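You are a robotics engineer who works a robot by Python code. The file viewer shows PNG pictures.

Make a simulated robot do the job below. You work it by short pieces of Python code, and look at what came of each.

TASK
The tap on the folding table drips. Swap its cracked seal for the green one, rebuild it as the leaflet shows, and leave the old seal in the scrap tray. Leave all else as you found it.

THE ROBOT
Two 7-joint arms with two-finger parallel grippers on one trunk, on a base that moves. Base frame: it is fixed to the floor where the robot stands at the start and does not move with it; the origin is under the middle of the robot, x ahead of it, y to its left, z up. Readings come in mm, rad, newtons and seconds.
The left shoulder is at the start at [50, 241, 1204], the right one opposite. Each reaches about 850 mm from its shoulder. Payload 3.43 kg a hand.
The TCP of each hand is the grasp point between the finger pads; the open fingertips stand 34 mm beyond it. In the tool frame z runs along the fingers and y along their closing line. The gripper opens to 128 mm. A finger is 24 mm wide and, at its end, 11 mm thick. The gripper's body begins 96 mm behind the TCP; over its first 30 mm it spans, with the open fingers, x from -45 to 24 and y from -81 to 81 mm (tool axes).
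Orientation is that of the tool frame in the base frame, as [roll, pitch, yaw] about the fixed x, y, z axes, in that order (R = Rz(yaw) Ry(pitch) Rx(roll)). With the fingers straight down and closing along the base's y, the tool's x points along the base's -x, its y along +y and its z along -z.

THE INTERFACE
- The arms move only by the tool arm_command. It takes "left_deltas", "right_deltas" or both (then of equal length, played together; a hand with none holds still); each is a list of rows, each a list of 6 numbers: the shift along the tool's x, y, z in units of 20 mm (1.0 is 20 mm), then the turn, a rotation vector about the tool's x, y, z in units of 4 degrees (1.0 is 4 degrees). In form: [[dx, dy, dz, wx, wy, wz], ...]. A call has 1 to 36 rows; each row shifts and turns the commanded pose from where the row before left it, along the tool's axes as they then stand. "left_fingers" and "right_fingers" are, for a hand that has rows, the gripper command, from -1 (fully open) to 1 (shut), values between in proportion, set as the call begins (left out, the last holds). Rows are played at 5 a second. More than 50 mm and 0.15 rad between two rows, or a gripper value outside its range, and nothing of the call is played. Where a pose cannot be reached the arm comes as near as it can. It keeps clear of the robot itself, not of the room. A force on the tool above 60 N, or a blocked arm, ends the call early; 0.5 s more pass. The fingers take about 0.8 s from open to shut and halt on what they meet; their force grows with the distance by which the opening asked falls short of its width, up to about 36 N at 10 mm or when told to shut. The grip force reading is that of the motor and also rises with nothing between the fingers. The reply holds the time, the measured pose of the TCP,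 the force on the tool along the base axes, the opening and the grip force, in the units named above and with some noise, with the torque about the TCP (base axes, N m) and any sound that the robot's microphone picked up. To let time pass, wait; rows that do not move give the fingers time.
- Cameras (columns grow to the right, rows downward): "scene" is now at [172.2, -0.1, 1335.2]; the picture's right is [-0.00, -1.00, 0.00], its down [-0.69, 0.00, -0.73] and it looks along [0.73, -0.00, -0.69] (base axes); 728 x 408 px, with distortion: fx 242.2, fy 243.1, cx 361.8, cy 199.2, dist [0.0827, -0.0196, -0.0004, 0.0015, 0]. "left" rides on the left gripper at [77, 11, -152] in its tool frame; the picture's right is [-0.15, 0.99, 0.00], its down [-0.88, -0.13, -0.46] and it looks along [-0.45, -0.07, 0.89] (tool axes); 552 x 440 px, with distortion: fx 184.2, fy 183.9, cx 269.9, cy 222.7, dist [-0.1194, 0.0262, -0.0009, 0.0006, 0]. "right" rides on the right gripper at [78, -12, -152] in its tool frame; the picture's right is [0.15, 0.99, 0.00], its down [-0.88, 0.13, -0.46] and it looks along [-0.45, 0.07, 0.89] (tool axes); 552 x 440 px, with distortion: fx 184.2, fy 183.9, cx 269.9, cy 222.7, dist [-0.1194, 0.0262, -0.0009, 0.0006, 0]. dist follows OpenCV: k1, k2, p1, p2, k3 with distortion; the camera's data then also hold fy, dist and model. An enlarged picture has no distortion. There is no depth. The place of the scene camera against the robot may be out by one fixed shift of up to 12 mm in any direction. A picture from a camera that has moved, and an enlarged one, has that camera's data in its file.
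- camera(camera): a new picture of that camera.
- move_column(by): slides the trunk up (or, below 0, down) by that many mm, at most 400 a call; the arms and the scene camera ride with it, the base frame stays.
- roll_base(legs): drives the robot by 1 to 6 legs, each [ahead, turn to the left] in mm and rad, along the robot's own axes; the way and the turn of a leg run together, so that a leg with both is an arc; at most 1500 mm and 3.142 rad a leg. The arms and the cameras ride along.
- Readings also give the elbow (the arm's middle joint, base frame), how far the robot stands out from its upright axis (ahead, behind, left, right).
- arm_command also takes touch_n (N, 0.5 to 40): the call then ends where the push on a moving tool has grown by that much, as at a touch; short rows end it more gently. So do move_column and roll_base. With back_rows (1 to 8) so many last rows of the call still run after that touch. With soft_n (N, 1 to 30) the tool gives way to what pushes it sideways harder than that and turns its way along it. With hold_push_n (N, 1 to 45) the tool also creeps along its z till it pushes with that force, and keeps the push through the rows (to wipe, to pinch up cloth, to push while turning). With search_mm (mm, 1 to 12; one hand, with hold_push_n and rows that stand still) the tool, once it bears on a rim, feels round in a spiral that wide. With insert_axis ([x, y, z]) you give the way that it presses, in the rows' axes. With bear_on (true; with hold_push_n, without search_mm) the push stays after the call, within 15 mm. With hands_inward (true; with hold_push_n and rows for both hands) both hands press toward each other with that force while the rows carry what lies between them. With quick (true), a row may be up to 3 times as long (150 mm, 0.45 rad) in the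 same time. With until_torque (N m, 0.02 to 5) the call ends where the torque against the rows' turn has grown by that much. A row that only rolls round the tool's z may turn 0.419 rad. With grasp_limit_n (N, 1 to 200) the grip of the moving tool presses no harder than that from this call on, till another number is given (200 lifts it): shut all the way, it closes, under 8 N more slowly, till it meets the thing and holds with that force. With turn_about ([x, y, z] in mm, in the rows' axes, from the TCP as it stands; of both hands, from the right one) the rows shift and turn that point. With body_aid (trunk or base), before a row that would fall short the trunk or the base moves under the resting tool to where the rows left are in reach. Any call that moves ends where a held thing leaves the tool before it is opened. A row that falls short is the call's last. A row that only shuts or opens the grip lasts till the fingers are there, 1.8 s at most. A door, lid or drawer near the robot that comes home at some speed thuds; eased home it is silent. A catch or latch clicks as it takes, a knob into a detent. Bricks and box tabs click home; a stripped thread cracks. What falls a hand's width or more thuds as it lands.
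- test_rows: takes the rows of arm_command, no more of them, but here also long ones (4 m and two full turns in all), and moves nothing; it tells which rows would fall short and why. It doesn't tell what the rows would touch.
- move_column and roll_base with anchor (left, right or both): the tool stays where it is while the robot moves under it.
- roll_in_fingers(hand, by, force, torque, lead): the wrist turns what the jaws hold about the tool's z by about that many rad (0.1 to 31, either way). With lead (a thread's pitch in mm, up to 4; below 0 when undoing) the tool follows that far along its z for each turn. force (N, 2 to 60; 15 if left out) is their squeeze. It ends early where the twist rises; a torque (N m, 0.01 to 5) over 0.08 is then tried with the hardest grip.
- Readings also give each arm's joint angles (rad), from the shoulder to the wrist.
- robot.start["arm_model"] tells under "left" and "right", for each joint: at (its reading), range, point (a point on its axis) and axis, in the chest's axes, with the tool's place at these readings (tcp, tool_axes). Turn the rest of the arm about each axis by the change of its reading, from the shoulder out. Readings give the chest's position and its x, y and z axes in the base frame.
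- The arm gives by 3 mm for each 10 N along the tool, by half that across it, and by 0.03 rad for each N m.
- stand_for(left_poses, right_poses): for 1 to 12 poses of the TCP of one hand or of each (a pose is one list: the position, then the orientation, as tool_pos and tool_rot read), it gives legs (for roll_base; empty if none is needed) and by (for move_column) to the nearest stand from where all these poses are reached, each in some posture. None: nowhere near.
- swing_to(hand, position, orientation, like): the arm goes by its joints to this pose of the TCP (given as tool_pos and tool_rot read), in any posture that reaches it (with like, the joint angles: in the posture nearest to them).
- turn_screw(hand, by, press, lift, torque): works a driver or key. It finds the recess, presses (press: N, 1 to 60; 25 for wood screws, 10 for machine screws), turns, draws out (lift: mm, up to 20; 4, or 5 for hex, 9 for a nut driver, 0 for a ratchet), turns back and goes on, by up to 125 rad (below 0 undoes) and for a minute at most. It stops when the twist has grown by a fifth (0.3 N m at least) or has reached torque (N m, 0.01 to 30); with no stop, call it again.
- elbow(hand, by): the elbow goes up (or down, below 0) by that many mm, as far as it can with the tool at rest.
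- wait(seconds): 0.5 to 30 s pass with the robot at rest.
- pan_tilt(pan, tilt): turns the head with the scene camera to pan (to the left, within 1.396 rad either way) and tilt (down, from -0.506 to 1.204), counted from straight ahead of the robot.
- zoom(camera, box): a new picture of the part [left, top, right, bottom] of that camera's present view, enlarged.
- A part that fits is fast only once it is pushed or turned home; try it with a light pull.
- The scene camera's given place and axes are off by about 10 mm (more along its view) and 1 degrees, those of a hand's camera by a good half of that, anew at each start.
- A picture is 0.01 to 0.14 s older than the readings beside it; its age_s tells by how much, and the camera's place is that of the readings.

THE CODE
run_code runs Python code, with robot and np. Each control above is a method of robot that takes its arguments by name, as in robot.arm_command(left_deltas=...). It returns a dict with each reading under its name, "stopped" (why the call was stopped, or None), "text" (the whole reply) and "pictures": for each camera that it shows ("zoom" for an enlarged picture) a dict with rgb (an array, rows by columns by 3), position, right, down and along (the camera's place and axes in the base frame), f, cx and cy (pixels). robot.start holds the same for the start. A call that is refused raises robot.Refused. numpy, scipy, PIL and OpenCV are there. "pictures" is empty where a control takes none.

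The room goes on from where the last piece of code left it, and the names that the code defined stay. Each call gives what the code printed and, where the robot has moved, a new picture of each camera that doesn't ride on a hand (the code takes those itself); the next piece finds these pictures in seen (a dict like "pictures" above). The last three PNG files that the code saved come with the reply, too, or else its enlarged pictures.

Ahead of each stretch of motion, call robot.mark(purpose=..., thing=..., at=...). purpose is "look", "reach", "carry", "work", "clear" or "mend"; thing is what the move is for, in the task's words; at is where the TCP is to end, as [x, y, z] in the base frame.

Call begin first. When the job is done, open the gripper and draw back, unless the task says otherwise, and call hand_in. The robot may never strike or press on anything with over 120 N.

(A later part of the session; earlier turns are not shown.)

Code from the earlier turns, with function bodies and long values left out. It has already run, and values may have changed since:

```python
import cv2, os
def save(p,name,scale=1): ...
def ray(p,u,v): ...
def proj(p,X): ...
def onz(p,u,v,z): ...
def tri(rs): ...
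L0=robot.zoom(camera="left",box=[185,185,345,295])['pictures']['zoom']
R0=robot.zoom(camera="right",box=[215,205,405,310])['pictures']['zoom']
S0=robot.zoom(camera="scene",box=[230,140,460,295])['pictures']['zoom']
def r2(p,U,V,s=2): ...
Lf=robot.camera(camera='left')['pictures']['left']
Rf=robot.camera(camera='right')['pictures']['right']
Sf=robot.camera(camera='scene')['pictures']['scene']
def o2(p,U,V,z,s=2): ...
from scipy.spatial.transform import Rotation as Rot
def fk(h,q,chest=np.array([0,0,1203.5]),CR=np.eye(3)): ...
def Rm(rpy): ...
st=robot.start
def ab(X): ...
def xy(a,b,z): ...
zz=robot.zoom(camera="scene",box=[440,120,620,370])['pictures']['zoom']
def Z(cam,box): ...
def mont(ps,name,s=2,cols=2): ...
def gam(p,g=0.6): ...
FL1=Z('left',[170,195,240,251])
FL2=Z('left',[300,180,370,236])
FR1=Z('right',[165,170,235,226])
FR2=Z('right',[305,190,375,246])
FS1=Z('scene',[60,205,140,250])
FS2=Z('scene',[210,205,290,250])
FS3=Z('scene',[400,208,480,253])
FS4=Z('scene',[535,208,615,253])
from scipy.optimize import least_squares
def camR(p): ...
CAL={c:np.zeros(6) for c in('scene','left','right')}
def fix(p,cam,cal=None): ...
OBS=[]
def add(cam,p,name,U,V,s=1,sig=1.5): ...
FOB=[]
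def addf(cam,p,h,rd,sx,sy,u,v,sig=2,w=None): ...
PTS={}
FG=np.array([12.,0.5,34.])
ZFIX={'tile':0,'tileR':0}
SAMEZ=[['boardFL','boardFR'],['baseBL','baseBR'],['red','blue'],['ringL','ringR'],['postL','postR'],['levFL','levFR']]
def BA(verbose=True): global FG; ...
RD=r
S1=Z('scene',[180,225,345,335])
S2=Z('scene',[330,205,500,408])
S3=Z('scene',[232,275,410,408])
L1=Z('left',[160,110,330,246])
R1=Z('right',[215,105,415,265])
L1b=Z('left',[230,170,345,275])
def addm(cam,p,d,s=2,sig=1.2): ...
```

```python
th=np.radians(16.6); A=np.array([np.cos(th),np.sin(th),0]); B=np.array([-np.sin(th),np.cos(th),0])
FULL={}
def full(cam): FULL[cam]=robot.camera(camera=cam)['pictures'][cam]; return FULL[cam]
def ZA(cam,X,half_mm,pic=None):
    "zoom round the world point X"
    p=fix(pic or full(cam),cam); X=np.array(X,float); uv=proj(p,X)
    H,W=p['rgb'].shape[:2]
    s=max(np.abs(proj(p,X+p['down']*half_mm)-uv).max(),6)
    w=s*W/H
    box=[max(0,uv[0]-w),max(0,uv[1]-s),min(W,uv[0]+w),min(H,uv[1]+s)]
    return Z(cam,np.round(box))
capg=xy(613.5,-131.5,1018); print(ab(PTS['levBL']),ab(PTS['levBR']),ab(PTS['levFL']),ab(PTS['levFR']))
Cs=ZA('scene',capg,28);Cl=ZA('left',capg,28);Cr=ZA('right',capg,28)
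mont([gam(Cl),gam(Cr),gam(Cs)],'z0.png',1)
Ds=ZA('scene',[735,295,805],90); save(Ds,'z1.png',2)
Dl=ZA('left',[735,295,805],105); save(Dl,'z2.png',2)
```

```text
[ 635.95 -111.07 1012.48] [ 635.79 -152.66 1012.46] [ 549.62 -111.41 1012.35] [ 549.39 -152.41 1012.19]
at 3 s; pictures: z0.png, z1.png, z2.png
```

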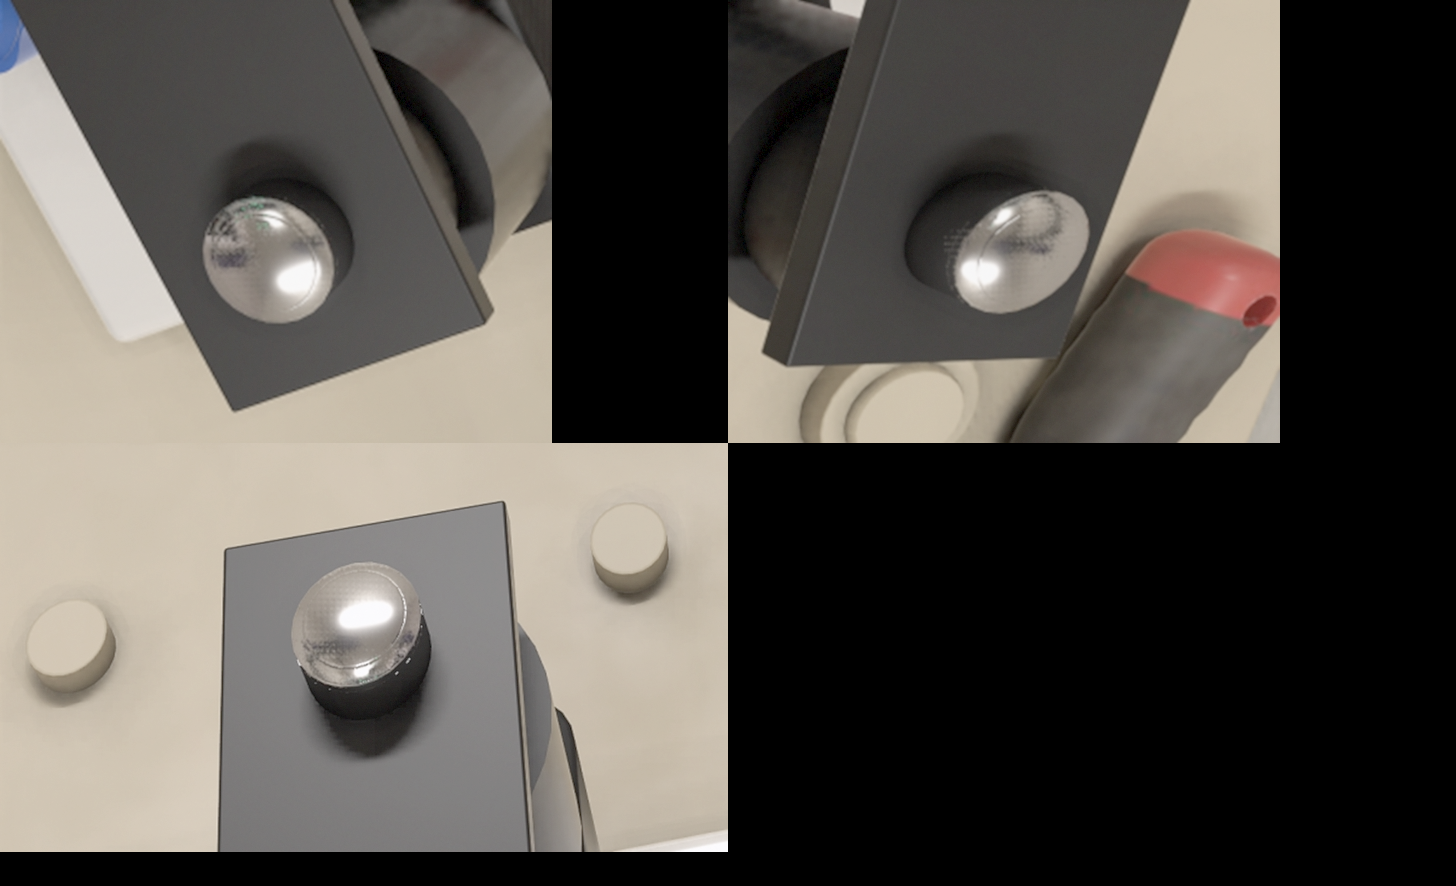

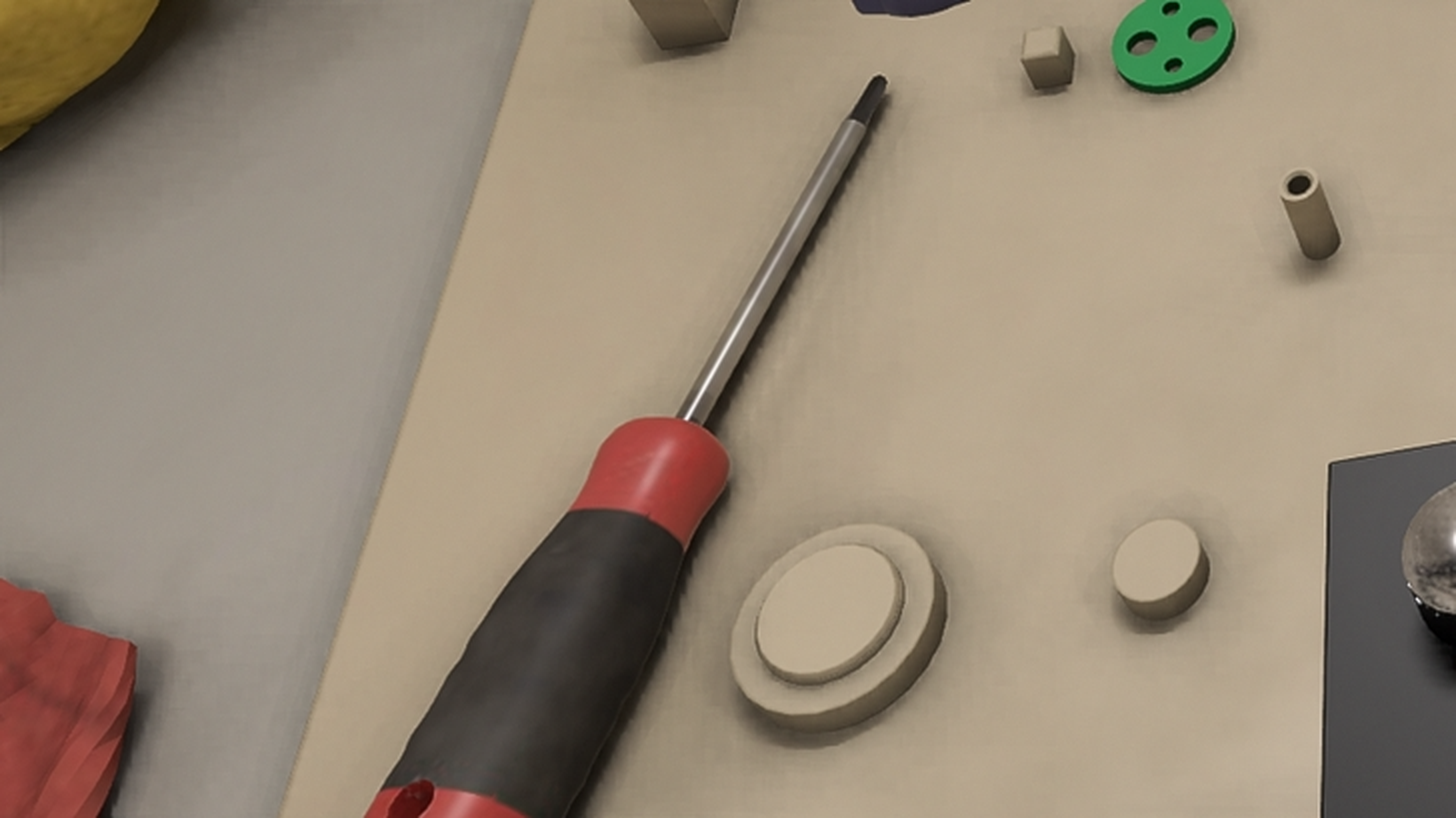

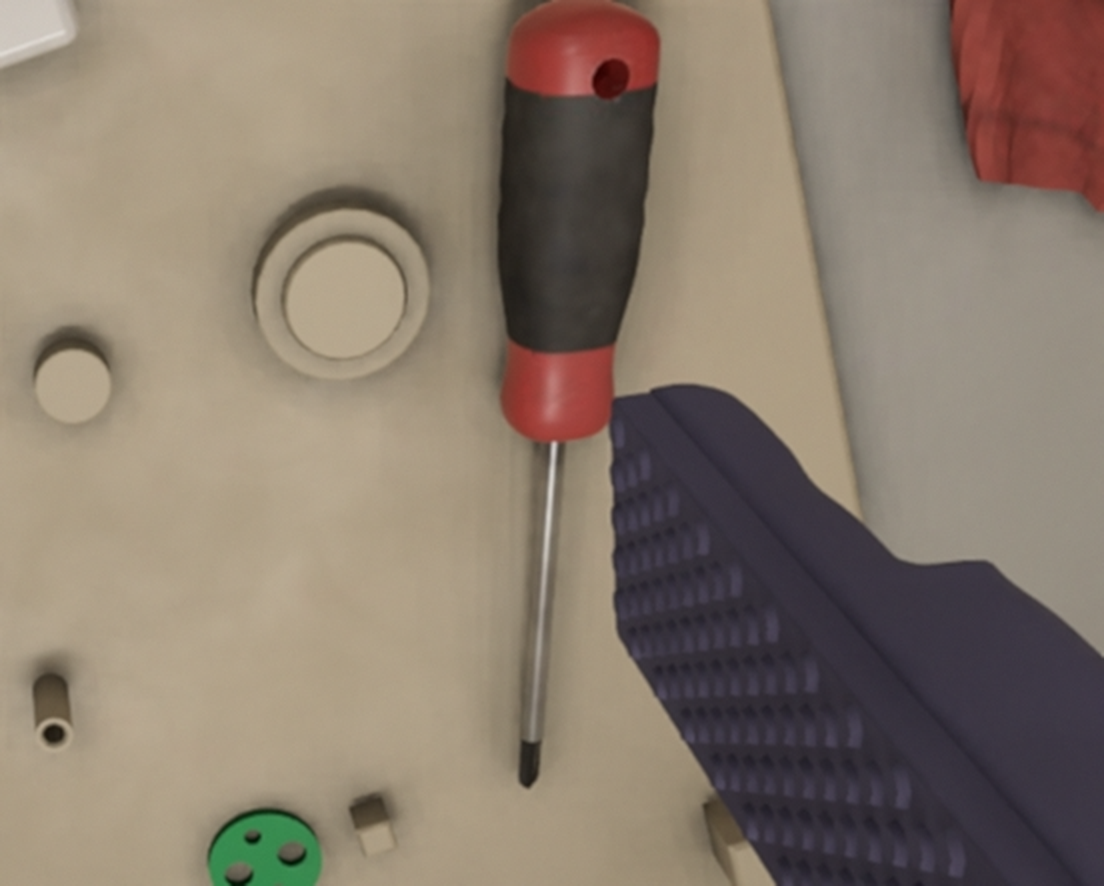

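```python
addm('left',Cl,dict(levBR=(234,411),levBL=(485,323),cap=(269,259)),s=1,sig=2)
addm('right',Cr,dict(levBR=(790-728,365),levBL=(1060-728,357),cap=(1022-728,251)),s=1,sig=2)
addm('scene',Cs,dict(levBL=(225,549-443),levBR=(505,501-443),cap=(356,624-443),postL=(68,640-443),postM=(630,540-443)),s=1,sig=2)
BA(False); print('cap',PTS['cap'],ab(PTS['cap']), [ab(PTS[k]) for k in('levBL','levBR')])
def W(cam,p,U,V,z,s=2): return onz(fix(p,cam),(U+.5)/s-.5,(V+.5)/s-.5,z)
def RY(cam,p,U,V,s=2): return ray(fix(p,cam),(U+.5)/s-.5,(V+.5)/s-.5)
print('tip',tri([RY('left',Dl,527,788),RY('scene',Ds,882,76),RY('right',R1,938,775)]))
print('blackstart',tri([RY('left',Dl,531,741),RY('scene',Ds,854,125)]))
for zz_ in (803,):
  for l,r_ in [((502,400),(612,405)),((507,345),(614,348)),((500,280),(634,283)),((498,220),(645,222)),((501,150),(651,152)),((506,80),(657,82)),((509,45),(660,47))]:
    a,b=W('left',Dl,*l,zz_),W('left',Dl,*r_,zz_); print((a+b)/2,np.linalg.norm(a-b))
  print('front',W('left',Dl,556,441,zz_),'butt',W('left',L1,1013,376,zz_),W('scene',S1,245,805,zz_))
  for l,r_ in [((610,432),(729,478)),((570,511),(686,546)),((470,636),(642,690))]:
    a,b=W('scene',Ds,*l,zz_),W('scene',Ds,*r_,zz_); print('s',(a+b)/2,np.linalg.norm(a-b))
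def circ(c,r,n=72,Rr=None):
    t=np.linspace(0,2*np.pi,n); P=np.stack([r*np.cos(t),r*np.sin(t),0*t],1)
    return np.array(c)+(P if Rr is None else P@Rr.T)
def over(cam,p,curves,s=2,g=0.7,raw=False):
    im=cv2.resize(gam(p,g),None,fx=s,fy=s,interpolation=cv2.INTER_CUBIC); q=p if raw else fix(p,cam)
    cols=[(255,0,0),(0,255,0),(0,160,255),(255,255,0),(255,0,255),(0,255,255)]
    for i,c in enumerate(curves):
        uv=(np.atleast_2d(proj(q,c))+.5)*s-.5
        for u,v in uv:
            if abs(u)<5000 and abs(v)<5000: cv2.circle(im,(int(round(u*16)),int(round(v*16))),16,cols[i%6],-1,cv2.LINE_AA,4)
    return im
c=PTS['cap']; cur=[circ([c[0],c[1],c[2]],9.5),circ([c[0],c[1],1012.5],9.5),circ([c[0],c[1],992],21),circ([c[0],c[1],993],17)]
mont([over('left',Cl,cur,1.4),over('right',Cr,cur,1.4),over('scene',Cs,cur,1.1)],'z0.png',1)
```

```text
cap [ 627.88   49.53 1023.93] [ 615.86 -131.91 1023.93] [array([ 636.64, -111.1 , 1013.04]), array([ 636.63, -152.66, 1012.84])]
tip (array([832.18, 300.51, 798.8 ]), [0.4, 0.6, 0.2])
blackstart (array([817.39, 300.71, 798.94]), [1.0, 1.0])
[723.59 299.85 803.  ] 27.184715799349362
[709.47 299.69 803.  ] 26.067246623075267
[693.51 300.11 803.  ] 32.19081307146464
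[679.   300.11 803.  ] 34.845917957375704
[662.64 299.96 803.  ] 35.066453592998535
[646.73 300.03 803.  ] 34.8210549352449
[638.94 300.13 803.  ] 34.586616967977506
front [733.51 300.29 803.  ] butt [629.03 299.66 803.  ] [628.67 300.97 803.  ]
s [724.96 300.15 803.  ] 33.429193766135484
s [707.56 300.58 803.  ] 30.250954105323682
s [677.76 300.64 803.  ] 43.33110025875553
at 3 s; pictures: z0.png
```

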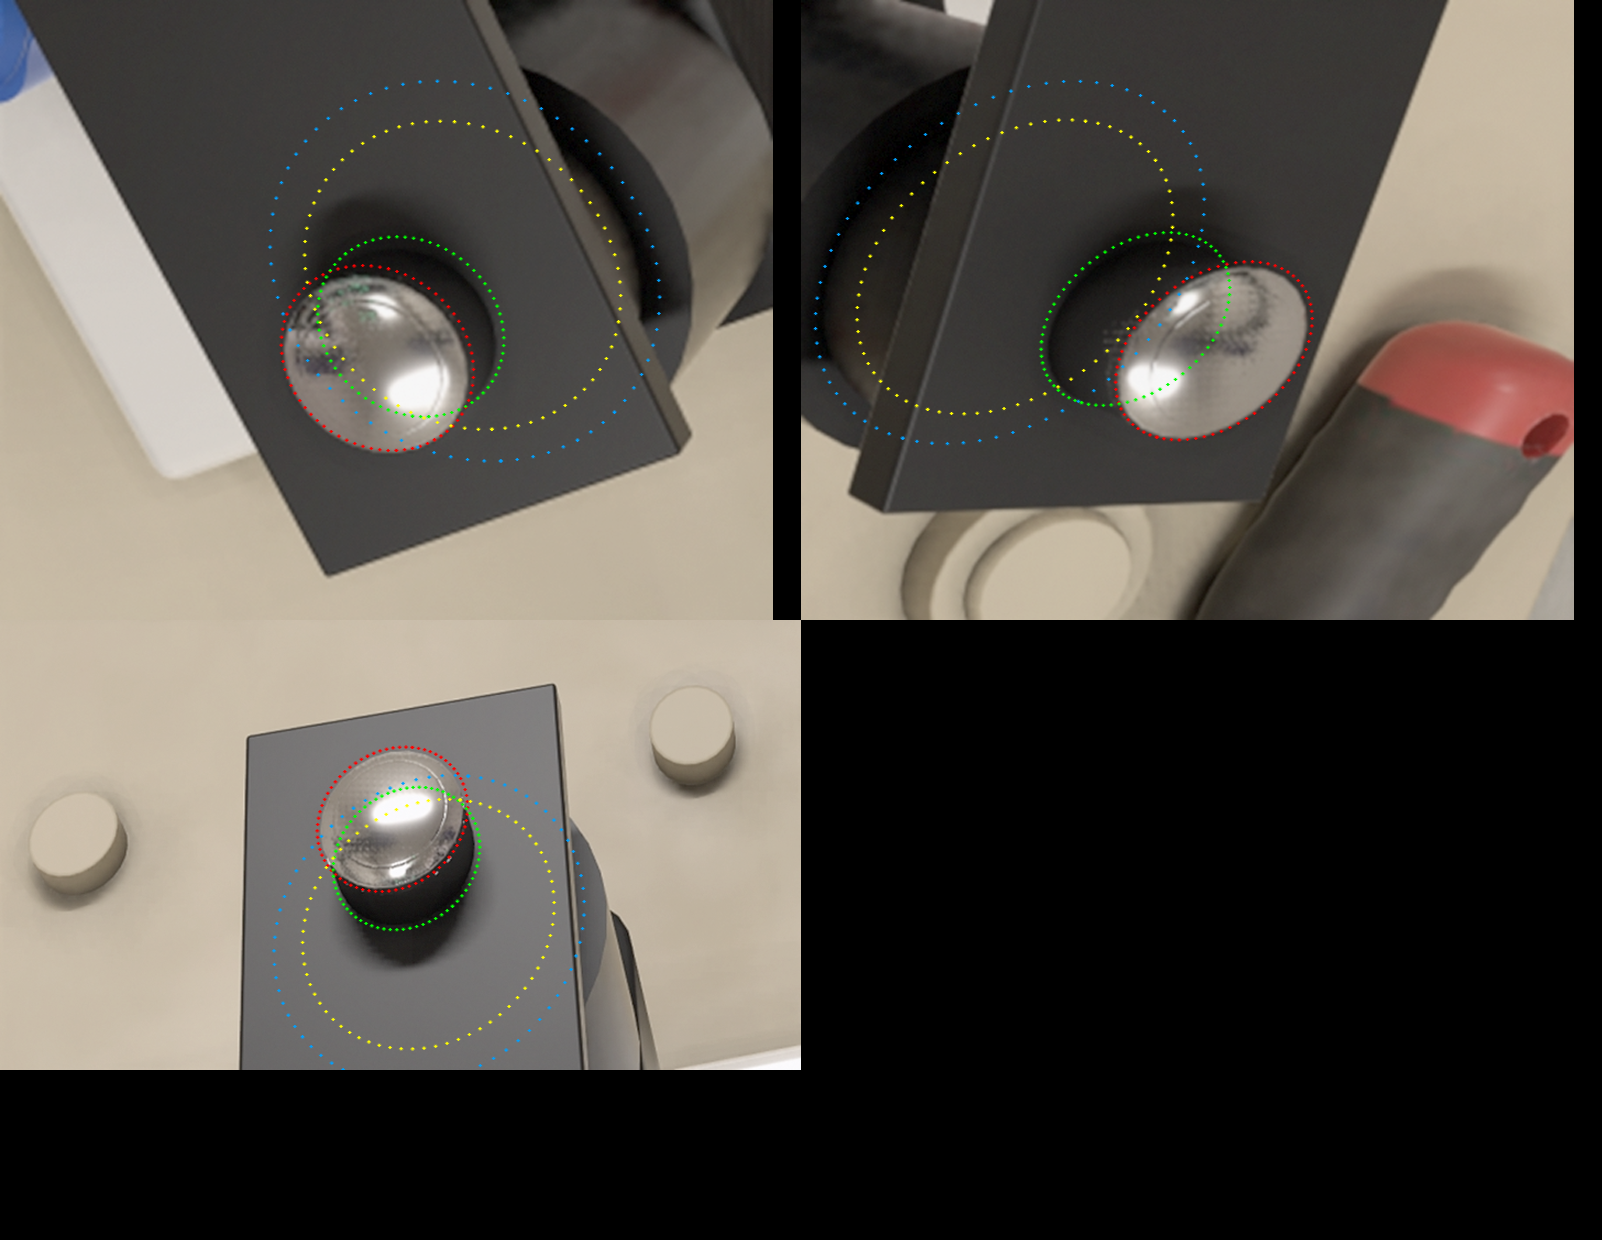

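```python
from scipy.spatial.transform import Slerp
for h,p in [('left',L1),('right',R1),('left',Cl),('right',Cr)]:
    R=Rm(RD[h+'_tool_rot']); t=np.array(RD[h+'_tool_pos'])
    with np.printoptions(precision=4): print(h,R.T@(p['position']-t),(R.T@camR(p)).T.ravel(),p['age_s'])
def cur(h): return np.array(RD[h+'_tool_pos'],float),Rm(RD[h+'_tool_rot'])
def fkr(h,rd=None):
    rd=rd or RD; return fk(h,rd[h+'_joint angles'],np.array(rd['chest position']),np.array(rd['chest axes']).T)
for h in('left','right'): print(h,fkr(h)[0],cur(h)[0])
def Rz(a): return Rot.from_rotvec([0,0,a]).as_matrix()
def DOWN(yaw): return Rz(yaw)@np.diag([-1.,1,-1])
RT=DOWN(th)
def dense(start,wps,rad=30):
    P=[np.array(start[0],float)]+[np.array(w[0],float) for w in wps]
    Rs=[start[1]]+[w[1] for w in wps]
    n=len(P)-1; U=np.linspace(0,n,200*n+1)
    L=[max(np.linalg.norm(P[i+1]-P[i]),1e-6) for i in range(n)]
    pos=np.array([P[min(int(u),n-1)]+(u-min(int(u),n-1))*(P[min(int(u),n-1)+1]-P[min(int(u),n-1)]) for u in U])
    for i in range(1,n):
        rr=wps[i-1][2] if len(wps[i-1])>2 else rad
        f0=min(rr/L[i-1],.5); f1=min(rr/L[i],.5)
        if rr<=0: continue
        a=P[i]+(P[i-1]-P[i])*f0; b=P[i]+(P[i+1]-P[i])*f1
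        for k in np.where((U>=i-f0)&(U<=i+f1))[0]:
            t=.5+.5*((U[k]-i)/f0 if U[k]<i else (U[k]-i)/f1)
            pos[k]=(1-t)**2*a+2*t*(1-t)*P[i]+t*t*b
    sl=Slerp(np.arange(n+1),Rot.from_matrix(Rs))
    return U,pos,sl
def plan(start,wps,v=36,w=0.13,rad=30,n=None):
    U,pos,sl=dense(start,wps,rad); R=sl(U)
    ds=np.maximum(np.linalg.norm(np.diff(pos,axis=0),axis=1)/v,(R[:-1].inv()*R[1:]).magnitude()/w)+1e-9
    S=np.concatenate([[0],np.cumsum(ds)])
    def prof(n):
        k=np.arange(n); return np.minimum(1,np.minimum((k+.8)/2.2,(n-k-.5)/2.8))
    m=1
    while prof(m).sum()<S[-1]: m+=1
    if n: m=max(m,n)
    s=np.cumsum(prof(m)); s=s/s[-1]*S[-1]; u=np.clip(np.interp(s,S,U),0,U[-1])
    return [(np.array([np.interp(x,U,pos[:,j]) for j in range(3)]),sl(x).as_matrix()) for x in u]
def torows(start,poses):
    p,R=start; rows=[]
    for q,Q in poses:
        rows.append([float(x) for x in np.concatenate([R.T@(q-p)/20,Rot.from_matrix(R.T@Q).as_rotvec()/np.radians(4)])]); p,R=q,Q
    return rows
def gcmd(w): return float(np.clip(1-w/64,-1,1))
LOG=[]
def show(r,hs=('left','right')):
    print('t',r['clock'],'stopped:',r['stopped'],'| base',r['robot x, y, heading'],'chest z',r['chest position'][2])
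    for h in hs:
        p=np.array(r[h+'_tool_pos']); R=Rm(r[h+'_tool_rot']); e=ab(r[h+'_elbow'])
        print(f" {h}: pos {p} z_ax {np.round(R[:,2],3).tolist()} yaw {np.degrees(np.arctan2(-R[1,0],-R[0,0])):.2f} F {r[h+'_contact_force']} T {r[h+'_ft_torque']} w {r[h+'_gripper_width']} gf {r[h+'_gripper_force']} elbow_ab {e.round(0)} q {np.round(r[h+'_joint angles'],2).tolist()}")
    known=('clock','left_','right_','trunk travel','robot x','stands out','chest','head pan')
    ex=[l for l in r['text'].split('\n') if not l.startswith(known)]
    if ex: print(' ',ex)
def do(r,hs=('left','right')):
    global RD
    RD=r; LOG.append(r); FULL.clear(); show(r,hs); return r
def mk(left=None,right=None,v=36,w=0.13,rad=30,n=None,hold=0):
    D={h:x for h,x in(('left',left),('right',right)) if x is not None}
    m=max(len(plan(cur(h),x,v,w,rad,n)) for h,x in D.items())
    return {h+'_deltas':torows(cur(h),plan(cur(h),x,v,w,rad,m))+[[0.]*6]*hold for h,x in D.items()}
def go(left=None,right=None,lw=None,rw=None,v=36,w=0.13,rad=30,n=None,hold=0,**kw):
    a=mk(left,right,v,w,rad,n,hold)
    if lw is not None: a['left_fingers']=gcmd(lw)
    if rw is not None: a['right_fingers']=gcmd(rw)
    print('rows',[len(x) for k,x in a.items() if 'deltas' in k])
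    return do(robot.arm_command(**a,**kw),[h for h in('left','right') if h+'_deltas' in a])
def test(left=None,right=None,**kw): print(robot.test_rows(**mk(left,right,**kw))['text'])
def grip(h,w,n=1,**kw): return do(robot.arm_command(**{h+'_deltas':[[0.]*6]*n,h+'_fingers':gcmd(w)},**kw),[h])
AX=np.array([627.9,49.5])
def ax(z): return np.array([AX[0],AX[1],z])
WL=[(np.array([700,270,1080.]),DOWN(0.03)),(np.array([716,300.5,960.]),DOWN(0)),(np.array([716,300.5,885.]),DOWN(0))]
WR=[(ax(1125),RT),(ax(1085),RT)]
test(WL,WR)
```

```text
left [  75.4512   12.0213 -152.4566] [-0.1453  0.9894  0.0002 -0.8806 -0.1293 -0.4559 -0.451  -0.0664  0.89  ] 0.024
right [  77.9502  -11.6353 -152.9069] [ 0.146   0.9893  0.0003 -0.8801  0.13   -0.4567 -0.4519  0.0664  0.8896] 0.044
left [  75.4512   12.0213 -152.4566] [-0.1453  0.9894  0.0002 -0.8806 -0.1293 -0.4559 -0.451  -0.0664  0.89  ] 0.024
right [  77.9502  -11.6353 -152.9069] [ 0.146   0.9893  0.0003 -0.8801  0.13   -0.4567 -0.4519  0.0664  0.8896] 0.044
left [ 624.95  152.9  1173.17] [ 625.   153.1 1173.7]
right [ 675.07 -168.8  1145.4 ] [ 675.4 -167.7 1146.4]
every row is in reach
at 3 s; pictures: scene
```

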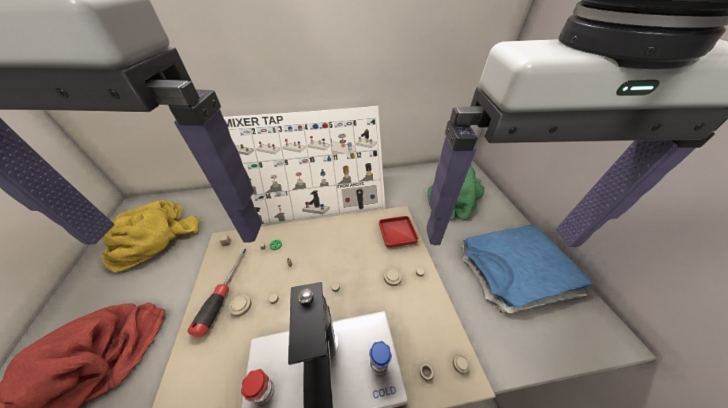

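```python
rows=[]
for i in range(6):
    r=robot.wait(seconds=0.5)
    pl=robot.camera(camera='left')['pictures']['left']; pr=robot.camera(camera='right')['pictures']['right']; ps=robot.camera(camera='scene')['pictures']['scene']
    print(r['clock'],r['left_tool_pos'],r['left_tool_rot'],pl['position'],'|',r['right_tool_pos'],pr['position'],'|',ps['position'],r['chest position'],r['robot x, y, heading'],fkr('left',r)[0],r['left_contact_force'])
    rows.append((r,pl,pr))
RD=r
```

```text
3.9 [624.9, 152.9, 1174.0] [-3.141, -0.002, -3.037] [ 548.9  157.  1326.5] | [675.6, -167.9, 1146.4] [ 599.3 -187.7 1299.3] | [ 490.4  -40.8 1335.2] [318.9, -59.4, 1202.8] [321.3, -59.6, 0.106] [ 625.01  152.37 1173.79] [-0.4, 1.0, 0.8]
4.4 [624.9, 152.9, 1174.0] [-3.141, -0.002, -3.037] [ 548.9  157.  1326.5] | [675.6, -167.8, 1146.5] [ 599.3 -187.7 1299.4] | [ 490.4  -40.8 1335.2] [318.9, -59.4, 1202.9] [321.3, -59.6, 0.106] [ 625.01  152.37 1173.89] [-0.7, 0.0, 0.5]
4.9 [624.9, 152.9, 1174.0] [-3.141, -0.002, -3.037] [ 548.9  157.  1326.5] | [675.6, -167.8, 1146.5] [ 599.3 -187.6 1299.4] | [ 490.4  -40.8 1335.2] [318.9, -59.4, 1202.9] [321.3, -59.6, 0.106] [ 625.01  152.37 1173.89] [0.3, 0.4, -0.7]
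5.4 [624.9, 152.9, 1173.9] [-3.141, -0.002, -3.037] [ 548.9  157.  1326.5] | [675.6, -167.8, 1146.5] [ 599.3 -187.6 1299.4] | [ 490.4  -40.8 1335.2] [318.9, -59.4, 1202.8] [321.3, -59.6, 0.106] [ 625.07  152.81 1173.86] [-0.4, 0.3, 0.2]
5.9 [624.9, 152.9, 1174.0] [-3.141, -0.002, -3.037] [ 548.9  157.  1326.5] | [675.6, -167.8, 1146.5] [ 599.3 -187.6 1299.4] | [ 490.4  -40.8 1335.2] [318.9, -59.4, 1202.9] [321.3, -59.6, 0.106] [ 625.07  152.81 1173.96] [-0.1, 0.3, 0.5]
6.5 [624.9, 152.9, 1174.0] [-3.141, -0.002, -3.037] [ 548.9  157.  1326.5] | [675.6, -167.8, 1146.5] [ 599.3 -187.6 1299.4] | [ 490.4  -40.8 1335.2] [318.9, -59.4, 1202.9] [321.3, -59.6, 0.106] [ 625.01  152.37 1173.89] [0.9, -0.1, -0.6]
at 6 s; pictures: scene
```

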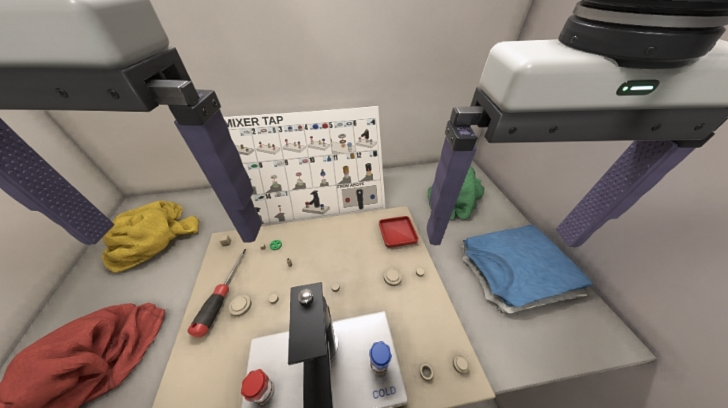

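```python
def mountnom(h):
    s=1 if h=='left' else -1
    r=np.array([-.1458*s,.9893,0]); al=np.array([-.4505,-.0664*s,.8903]); r/=np.linalg.norm(r); al-=r*(al@r); al/=np.linalg.norm(al)
    return np.array([77.5,11.5*s,-152.]),np.array([r,np.cross(al,r),al]).T
STN={}  # key -> dict(cam,t,R,d)
def station(cam,p,rd):
    key=(cam,)+tuple(np.round(np.array(p['position'])/1.5).astype(int))
    for k,s in STN.items():
        if k[0]==cam and np.linalg.norm(s['pp']-p['position'])<0.35 and np.abs(s['pR']-camR(p)).max()<1e-3: return k
    key=(cam,len(STN))
    if cam=='scene': t,R=np.array(p['position'],float),camR(p)
    else:
        mt,mR=mountnom(cam); R1=camR(p)@mR.T; R2=Rm(rd[cam+'_tool_rot'])
        R=Rot.from_matrix([R1,R2]).mean().as_matrix()
        t=0.35*(p['position']-R@mt)+0.65*np.array(rd[cam+'_tool_pos'])
    STN[key]=dict(cam=cam,t=t,R=R,d=np.zeros(6),pp=np.array(p['position'],float),pR=camR(p)); return key
def tag(p,cam,rd=None):
    p['cam']=cam; p['st']=station(cam,p,rd or RD); return p
def stpose(k,d=None):
    s=STN[k]; d=s['d'] if d is None else d
    return s['t']+d[:3],Rot.from_rotvec(d[3:]).as_matrix()@s['R']
def mount(cam,cal=None):
    c=(cal or CAL)[cam]
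    mt,mR=(np.zeros(3),np.eye(3)) if cam=='scene' else mountnom(cam)
    return mt+mR@c[:3],mR@Rot.from_rotvec(c[3:]).as_matrix()
def fix(p,cam=None,cal=None,d=None):
    t,R=stpose(p['st'],d); mt,mR=mount(p['cam'],cal); q=dict(p)
    q['position']=t+R@mt; q['right'],q['down'],q['along']=(R@mR).T; return q
def intool(p,cal=None):
    mt,mR=mount(p['cam'],cal); q=dict(p); q['position']=mt; q['right'],q['down'],q['along']=mR.T; return q
for p in (S0,Sf,zz,FS1,FS2,FS3,FS4): tag(p,'scene',st)
for p in (L0,Lf,FL1,FL2): tag(p,'left',st)
for p in (R0,Rf,FR1,FR2): tag(p,'right',st)
for p in (S1,S2,S3,Cs,Ds): tag(p,'scene')
for p in (L1,L1b,Cl,Dl): tag(p,'left')
for p in (R1,Cr): tag(p,'right')
def Z(cam,box): return tag(robot.zoom(camera=cam,box=[int(b) for b in box])['pictures']['zoom'],cam)
def full(cam):
    if cam not in FULL: FULL[cam]=tag(robot.camera(camera=cam)['pictures'][cam],cam)
    return FULL[cam]
from scipy.sparse import lil_matrix
TOB=[]  # tool-fixed points seen by own camera or others: (pic,hand station or None,xyz,u,v,sig)
def BA(verbose=True,only=None):
    global FG
    names=sorted({o[2] for o in OBS if len({q[1]['st'] for q in OBS if q[2]==o[2]})>1})
    for n in names:
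        if n not in PTS: PTS[n]=tri([ray(fix(o[1]),o[3],o[4]) for o in OBS if o[2]==n])[0]
    cams=['scene','left','right']; sts=sorted({o[1]['st'] for o in OBS if o[2] in names}|{o[1]['st'] for o in FOB})
    ns=21+6*len(sts)
    x0=np.concatenate([CAL[c] for c in cams]+[FG]+[STN[k]['d'] for k in sts]+[PTS[n] for n in names])
    grp={}
    for o in OBS:
        if o[2] in names: grp.setdefault(id(o[1]),[]).append(o)
    G=[(g[0][1],[names.index(o[2]) for o in g],np.array([[o[3],o[4]] for o in g]),np.array([[o[5]] for o in g]),[o[2] for o in g]) for g in grp.values()]
    def un(x): return {c:x[6*i:6*i+6] for i,c in enumerate(cams)},x[18:21],{k:x[21+6*i:27+6*i] for i,k in enumerate(sts)},x[ns:].reshape(-1,3)
    def res(x,det=False):
        cal,fg,D,P=un(x); r=[]; E=[]
        for p,idx,uv,sg,nn in G:
            e=np.atleast_2d(proj(fix(p,None,cal,D[p['st']]),P[idx]))-uv; r.append((e/sg).ravel())
            if det: E+=[(p['st'],n,ee,s[0]) for n,ee,s in zip(nn,e,sg)]
        for c,p,t,R,sx,sy,hw,u,v,s in FOB:
            X=np.array([sx*fg[0],sy*(hw+fg[1]),fg[2]])
            e=(proj(fix(p,None,cal,D[p['st']]),t+R@X) if c=='scene' else proj(intool(p,cal),X))-[u,v]; r.append(e/s); E.append((p['st'],'fing',e,s))
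        for c in cams:
            k=1 if c=='scene' else .6
            r.append(cal[c][:3]/(np.array([7,7,16])*k)); r.append(cal[c][3:]/(0.013*k))
        r.append((fg-[12,.5,34])/[1,1,.7])
        for k in sts: r.append(D[k]/np.array([.5,.5,.5,.001,.001,.001]))
        Pn=dict(zip(names,P))
        r.append(np.array([(Pn[n][2]-z)/1. for n,z in ZFIX.items() if n in Pn]))
        for g in SAMEZ:
            if all(n in Pn for n in g): r.append(np.array([(Pn[n][2]-Pn[g[0]][2])/.3 for n in g[1:]]))
        return E if det else np.concatenate(r)
    s=least_squares(res,x0,loss='soft_l1',f_scale=1.5,x_scale='jac',max_nfev=25)
    cal,FG,D,P=un(s.x); CAL.update(cal); PTS.update(dict(zip(names,P)))
    for k in sts: STN[k]['d']=D[k]
    if verbose:
        sd=np.sqrt(np.diag(np.linalg.inv(s.jac.T@s.jac)))
        for i,c in enumerate(cams): print(c,cal[c][:3],np.degrees(cal[c][3:]),'sd',sd[6*i:6*i+3],np.degrees(sd[6*i+3:6*i+6]))
        print('finger',FG,'cost',round(s.cost,1),'n',len(s.fun)-len(s.x))
        for k in sts[-99:]:
            if only is None or k[1]>=len(STN)-3: print(k,D[k][:3],1000*D[k][3:])
        for i,n in enumerate(names):
            if only is None or n in only: print(n,P[i],'ab',ab(P[i])[:2],'sd',sd[ns+3*i:ns+3+3*i])
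        print([(c,n,e.round(1).tolist()) for c,n,e,sg in res(s.x,True) if np.abs(e).max()>2.2*sg])
BA(only=['cap','levBL','levBR','boardFL','tip','seal','sq','tube','postR','postL','postM','stepL','stepR'])
```

```text
scene [-2.46  0.83  4.84] [-0.45 -0.1   0.01] sd [0.77 0.86 0.82] [0.14 0.11 0.08]
left [  4.2   -2.13 -11.43] [0.13 0.58 0.37] sd [0.51 0.62 1.12] [0.14 0.12 0.08]
right [-0.27 -1.15 16.35] [-0.49  0.03 -0.1 ] sd [0.46 0.59 1.03] [0.15 0.12 0.08]
finger [11.85  0.9  33.93] cost 33.7 n 230
('left', 4) [-0.12 -0.01  0.06] [0.19 0.12 0.15]
('right', 5) [-0.18 -0.27 -0.19] [-0.07  0.47 -0.22]
('scene', 3) [ 0.22 -0.14 -0.15] [-0.41 -0.6   0.06]
boardFL [438.01 287.1  788.98] ab [501.78 150.  ] sd [1.12 1.11 1.71]
cap [ 627.18   49.21 1023.35] ab [ 615.1  -132.02] sd [0.57 0.4  1.1 ]
levBL [ 641.18   75.03 1012.4 ] ab [ 635.9  -111.27] sd [0.59 0.41 1.1 ]
levBR [ 652.93   35.29 1012.37] ab [ 635.8  -152.72] sd [0.6  0.41 1.1 ]
postL [713.21 180.76 800.73] ab [735.12 -30.53] sd [1.14 0.87 1.92]
postM [752.6   50.48 799.67] ab [ 735.66 -166.64] sd [1.39 0.81 2.48]
postR [ 810.46 -144.76  800.8 ] ab [ 735.32 -370.27] sd [1.78 1.09 2.47]
seal [852.88 230.15 795.6 ] ab [883.09 -23.1 ] sd [2.21 1.28 3.24]
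sq [842.19 258.81 803.78] ab [881.03   7.42] sd [2.12 1.36 3.16]
stepL [693.64 245.76 805.64] ab [734.94  37.36] sd [1.2  0.98 2.09]
stepR [791.67 -79.41 804.7 ] ab [ 735.99 -302.27] sd [2.06 1.03 2.9 ]
tip [831.21 300.37 797.35] ab [882.38  50.39] sd [1.71 1.36 2.52]
tube [799.58 173.28 817.81] ab [815.75 -62.37] sd [1.76 1.01 2.81]
[]
at 6 s; pictures: none, as the robot has not moved
```

```python
AX=np.array([627.2,49.2])
WL=[(np.array([705,280,1070.]),DOWN(0.03),60),(np.array([716,300,960.]),DOWN(0)),(np.array([716,300,880.]),DOWN(0))]
WR=[(ax(1135),RT,60),(ax(1078),RT)]
robot.mark(purpose="reach",thing="the tap's cap (right hand) and the screwdriver (left hand)",at=ax(1049).tolist())
go(WL,WR,lw=38,rw=32)
print(cur('left')[0]-WL[-1][0],cur('right')[0]-WR[-1][0])
Cr2=ZA('right',ax(1025),34); Dl2=ZA('left',[716,300,810],60)
mont([gam(Cr2),gam(Dl2)],'z0.png',1.4)
```

```text
rows [13, 13]
t 9.5 stopped: None | base [321.3, -59.6, 0.106] chest z 1204.2
 left: pos [715.5 302.2 879.4] z_ax [0.0, 0.001, -1.0] yaw -0.03 F [-0.4, 0.3, -0.1] T [0.0, -0.02, 0.0] w 38.1 gf 0.1 elbow_ab [ 592.  314. 1196.] q [1.55, 1.08, -1.83, 1.85, 1.48, -1.31, 0.67]
 right: pos [ 628.6   48.3 1077.4] z_ax [-0.001, -0.002, -1.0] yaw 16.54 F [-0.5, 0.0, -0.5] T [-0.04, -0.01, 0.0] w 32.4 gf 0.0 elbow_ab [ 589. -432. 1299.] q [1.87, 0.01, -1.5, 1.72, -1.26, 1.6, -1.6]
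  ["left joints allow a turn about the tool's z of: [3.665, -2.269]", "right joints allow a turn about the tool's z of: [5.236, -1.396]"]
[-0.5  2.2 -0.6] [ 1.4 -0.9 -0.6]
at 9 s; pictures: scene, z0.png
```

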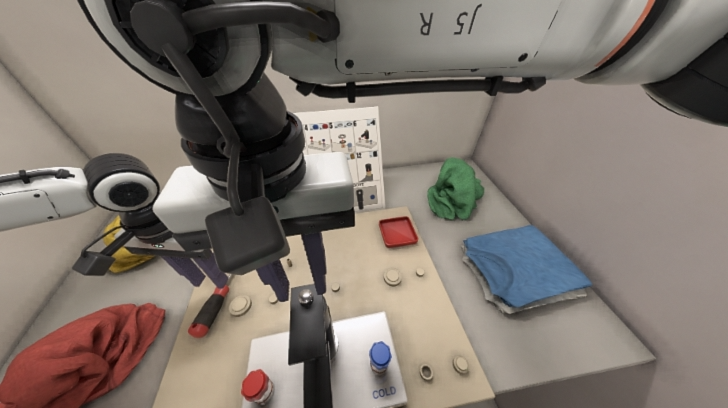

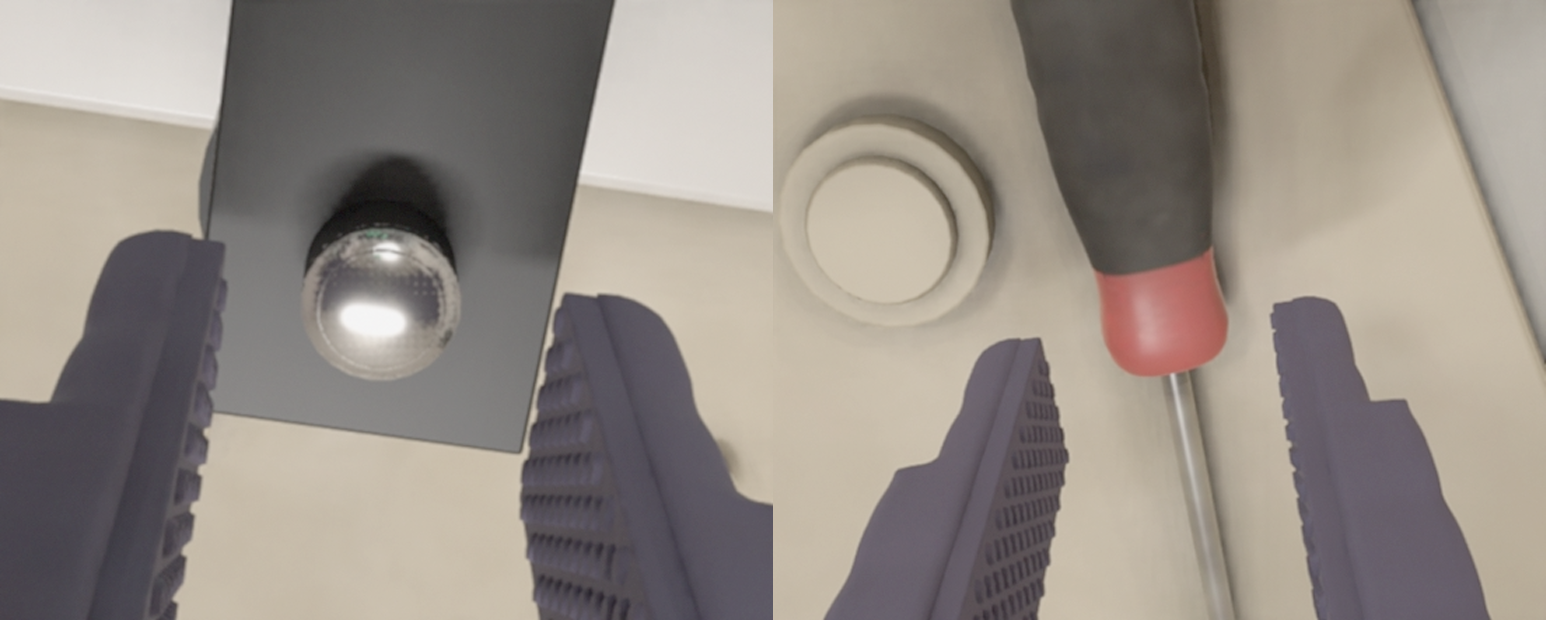

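```python
R2=Z('right',[170,110,370,270]); L2=Z('left',[90,90,340,290])
save(gam(R2,.8),'z0.png',2); save(gam(L2,.8),'z1.png',2)
mont([gam(Cr2,.7)],'z2.png',2,1)
```

```text
at 9 s; pictures: z0.png, z1.png, z2.png
```

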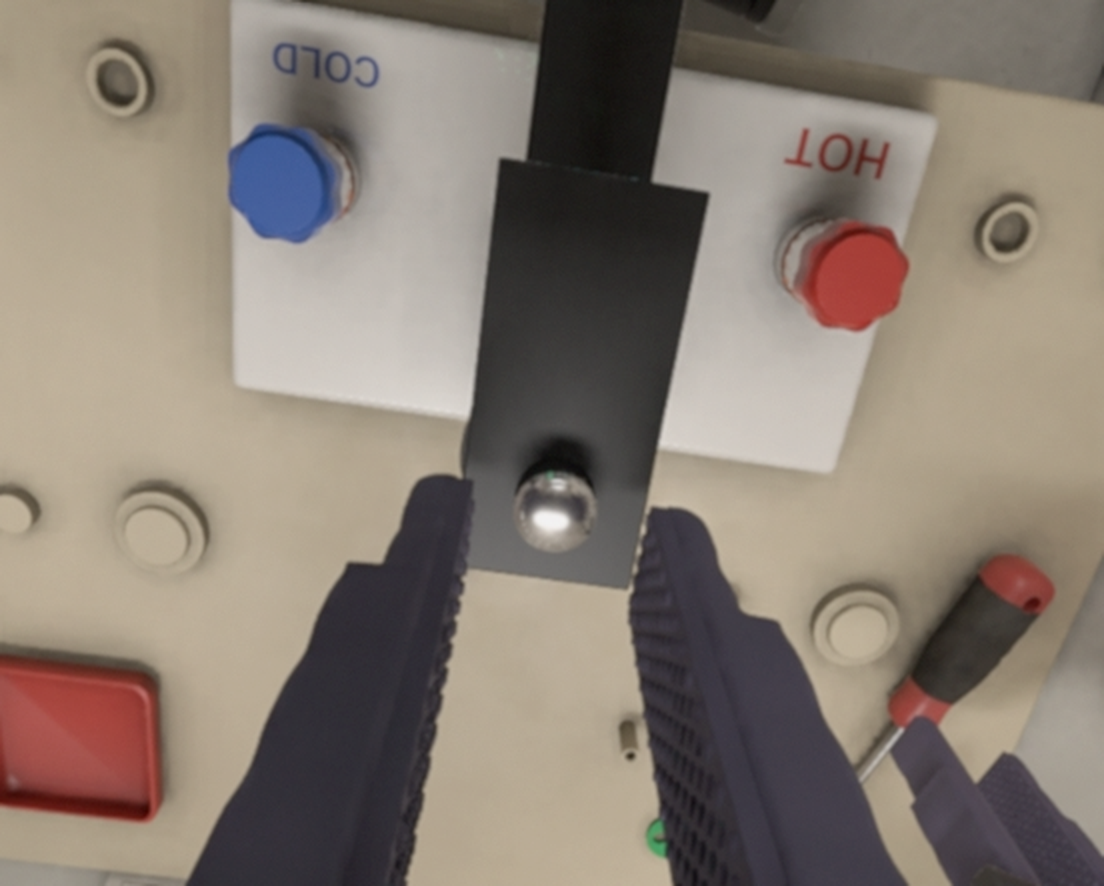

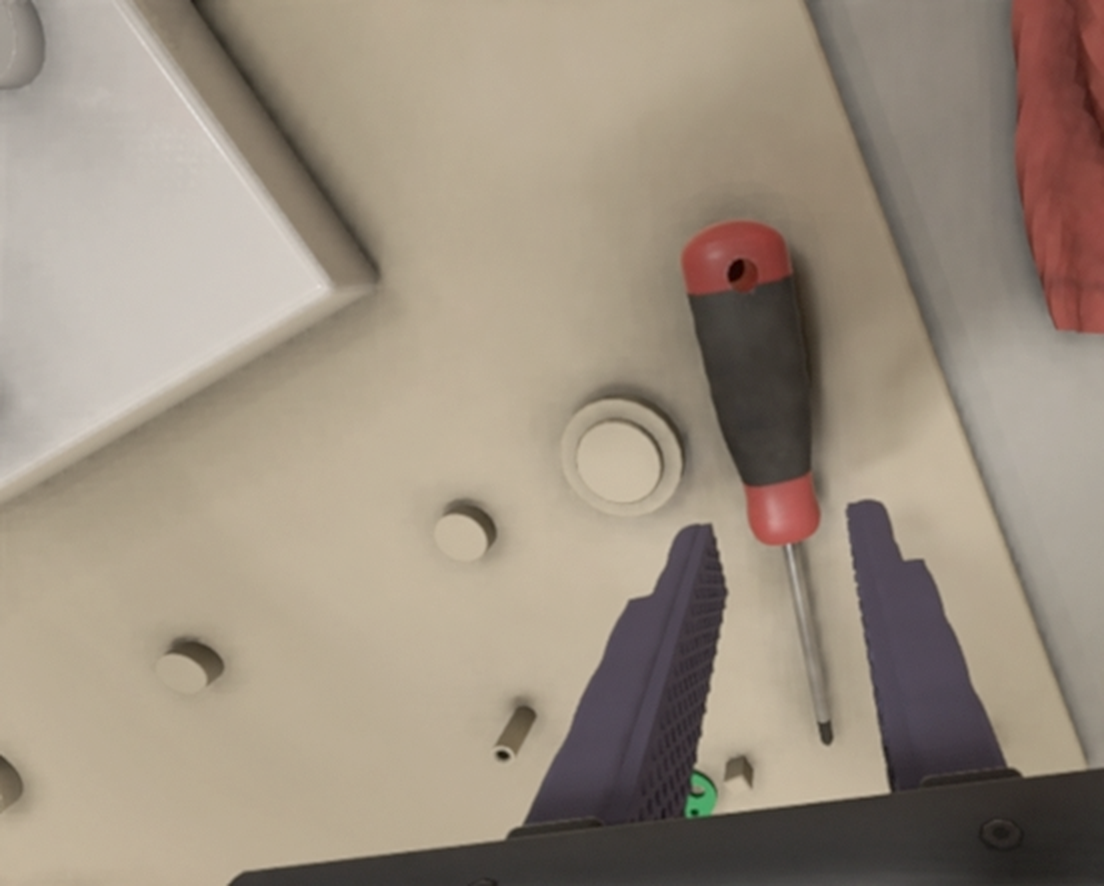

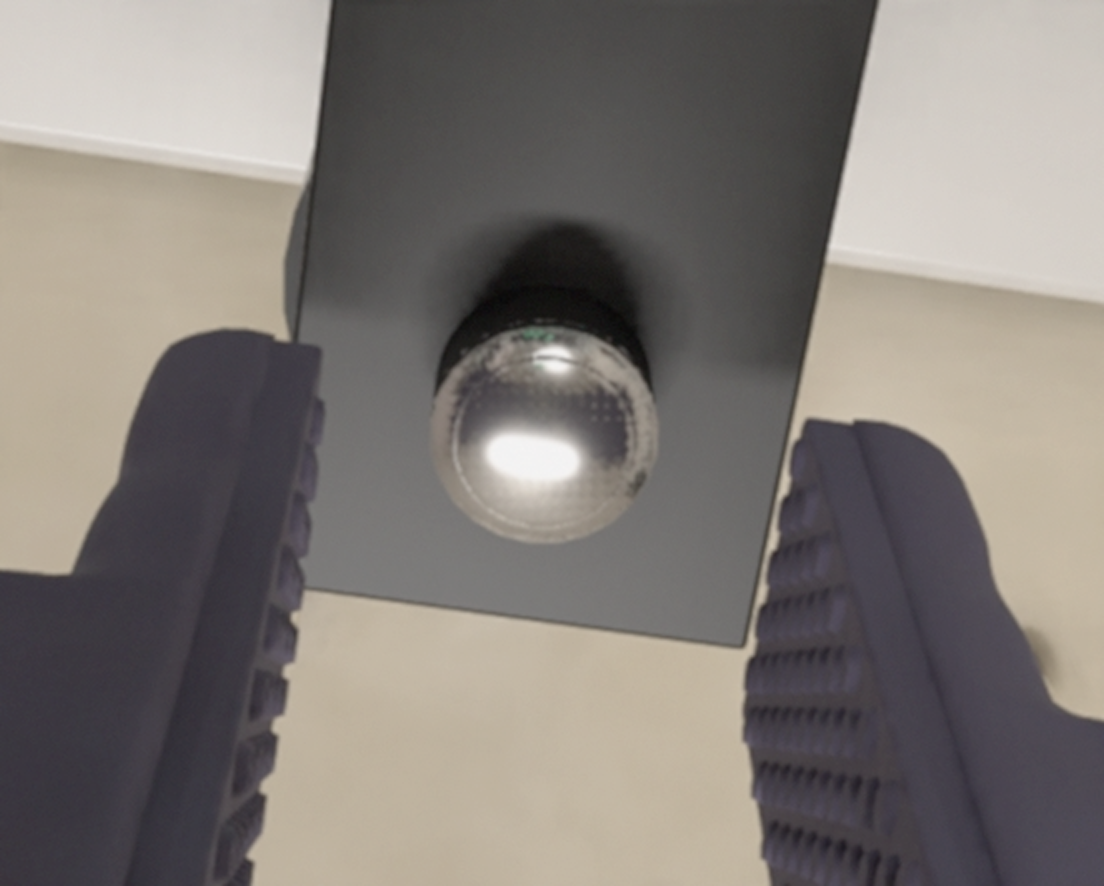

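```python
addm('right',R2,dict(ringR=(116,82),blue=(276,183),red=(859,279),ringL=(1009,233),baseBR=(234,388),baseBL=(832,473),levFR=(499,158),levFL=(709,193),levBL=(629,589),stepR=(155,536),postR=(13,512),stepL=(858,632),tube=(631,755),cap=(555,512)))
addm('right',Cr2,dict(cap=(545,435),levBL=(745,647)),sig=2)
addm('left',L2,dict(stepL=(617,462),postL=(462,535),postM=(181,671),tube=(503,754),sq=(737,785),tip=(827,745),baseBL=(333,289)))
addm('left',Dl2,dict(stepL=(880-773,234)),s=1.4,sig=2)
addf('right',Cr2,'right',RD,1,-1,321/2,346/2);addf('right',Cr2,'right',RD,1,1,805/2,419/2)
addf('left',Dl2,'left',RD,1,-1,(1041-773)/1.4,337/1.4);addf('left',Dl2,'left',RD,1,1,(1274-773)/1.4,303/1.4);addf('left',Dl2,'left',RD,-1,-1,(1067-773)/1.4,462/1.4,3)
BA(only=['cap','levBL','levBR','boardFL','tip','seal','sq','tube','postR','postL','postM','stepL','stepR'])
for h,p in(('left',L2),('right',R2)): print(h,stpose(p['st'])[0],cur(h)[0],fkr(h)[0])
for l,r_ in [((748,515),(820,510)),((745,484),(812,475)),((712,400),(812,390)),((688,293),(794,279))]:
    a,b=W('left',L2,*l,803),W('left',L2,*r_,803); print((a+b)/2,np.linalg.norm(a-b))
```

```text
scene [-2.21  0.51  4.92] [-0.54 -0.14  0.01] sd [0.72 0.8  0.76] [0.1  0.1  0.08]
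left [  4.01  -1.85 -11.38] [0.21 0.62 0.34] sd [0.43 0.51 0.93] [0.1  0.1  0.08]
right [-0.52 -0.87 16.59] [-0.39  0.11 -0.09] sd [0.36 0.49 0.87] [0.11 0.1  0.07]
finger [11.83  0.87 33.94] cost 42.6 n 288
('left', 7) [ 0.37 -0.32  0.22] [-0.17 -0.03  0.36]
('right', 5) [-0.13 -0.46 -0.32] [-0.34  0.36 -0.24]
('right', 6) [-0.27  0.67 -0.09] [0.56 0.44 0.19]
boardFL [437.49 287.43 788.54] ab [501.37 150.46] sd [0.97 1.02 1.59]
cap [ 627.03   49.31 1023.  ] ab [ 614.99 -131.88] sd [0.41 0.34 0.99]
levBL [ 641.     75.15 1012.03] ab [ 635.75 -111.11] sd [0.43 0.35 0.98]
levBR [ 652.8    35.38 1011.98] ab [ 635.7  -152.59] sd [0.44 0.36 0.98]
postL [712.87 181.31 799.57] ab [734.96 -29.9 ] sd [0.74 0.63 1.42]
postM [751.63  50.6  800.02] ab [ 734.76 -166.25] sd [0.81 0.68 1.44]
postR [ 810.01 -144.51  799.74] ab [ 734.97 -369.9 ] sd [1.52 1.   2.22]
seal [852.5  230.61 794.74] ab [882.85 -22.55] sd [2.   1.15 3.02]
sq [841.61 259.16 803.22] ab [880.57   7.92] sd [1.41 0.82 2.07]
stepL [693.43 246.51 804.21] ab [734.96  38.13] sd [0.69 0.57 1.49]
stepR [790.58 -79.5  804.76] ab [ 734.92 -302.05] sd [1.68 0.88 2.46]
tip [830.52 300.59 797.09] ab [881.78  50.79] sd [1.28 0.89 1.94]
tube [799.11 173.61 817.08] ab [815.41 -61.92] sd [1.02 0.69 1.64]
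[]
left [715.87 301.64 880.15] [715.5 302.2 879.4] [716.51 303.38 879.33]
right [ 627.52   49.25 1077.03] [ 628.6   48.3 1077.4] [ 627.82   50.7  1076.7 ]
[720.17 299.66 803.  ] 25.747299368533067
[707.82 299.72 803.  ] 23.624211033413903
[678.41 299.1  803.  ] 33.235742355197225
[644.81 298.48 803.  ] 33.12227781806519
at 9 s; pictures: none, as the robot has not moved
```

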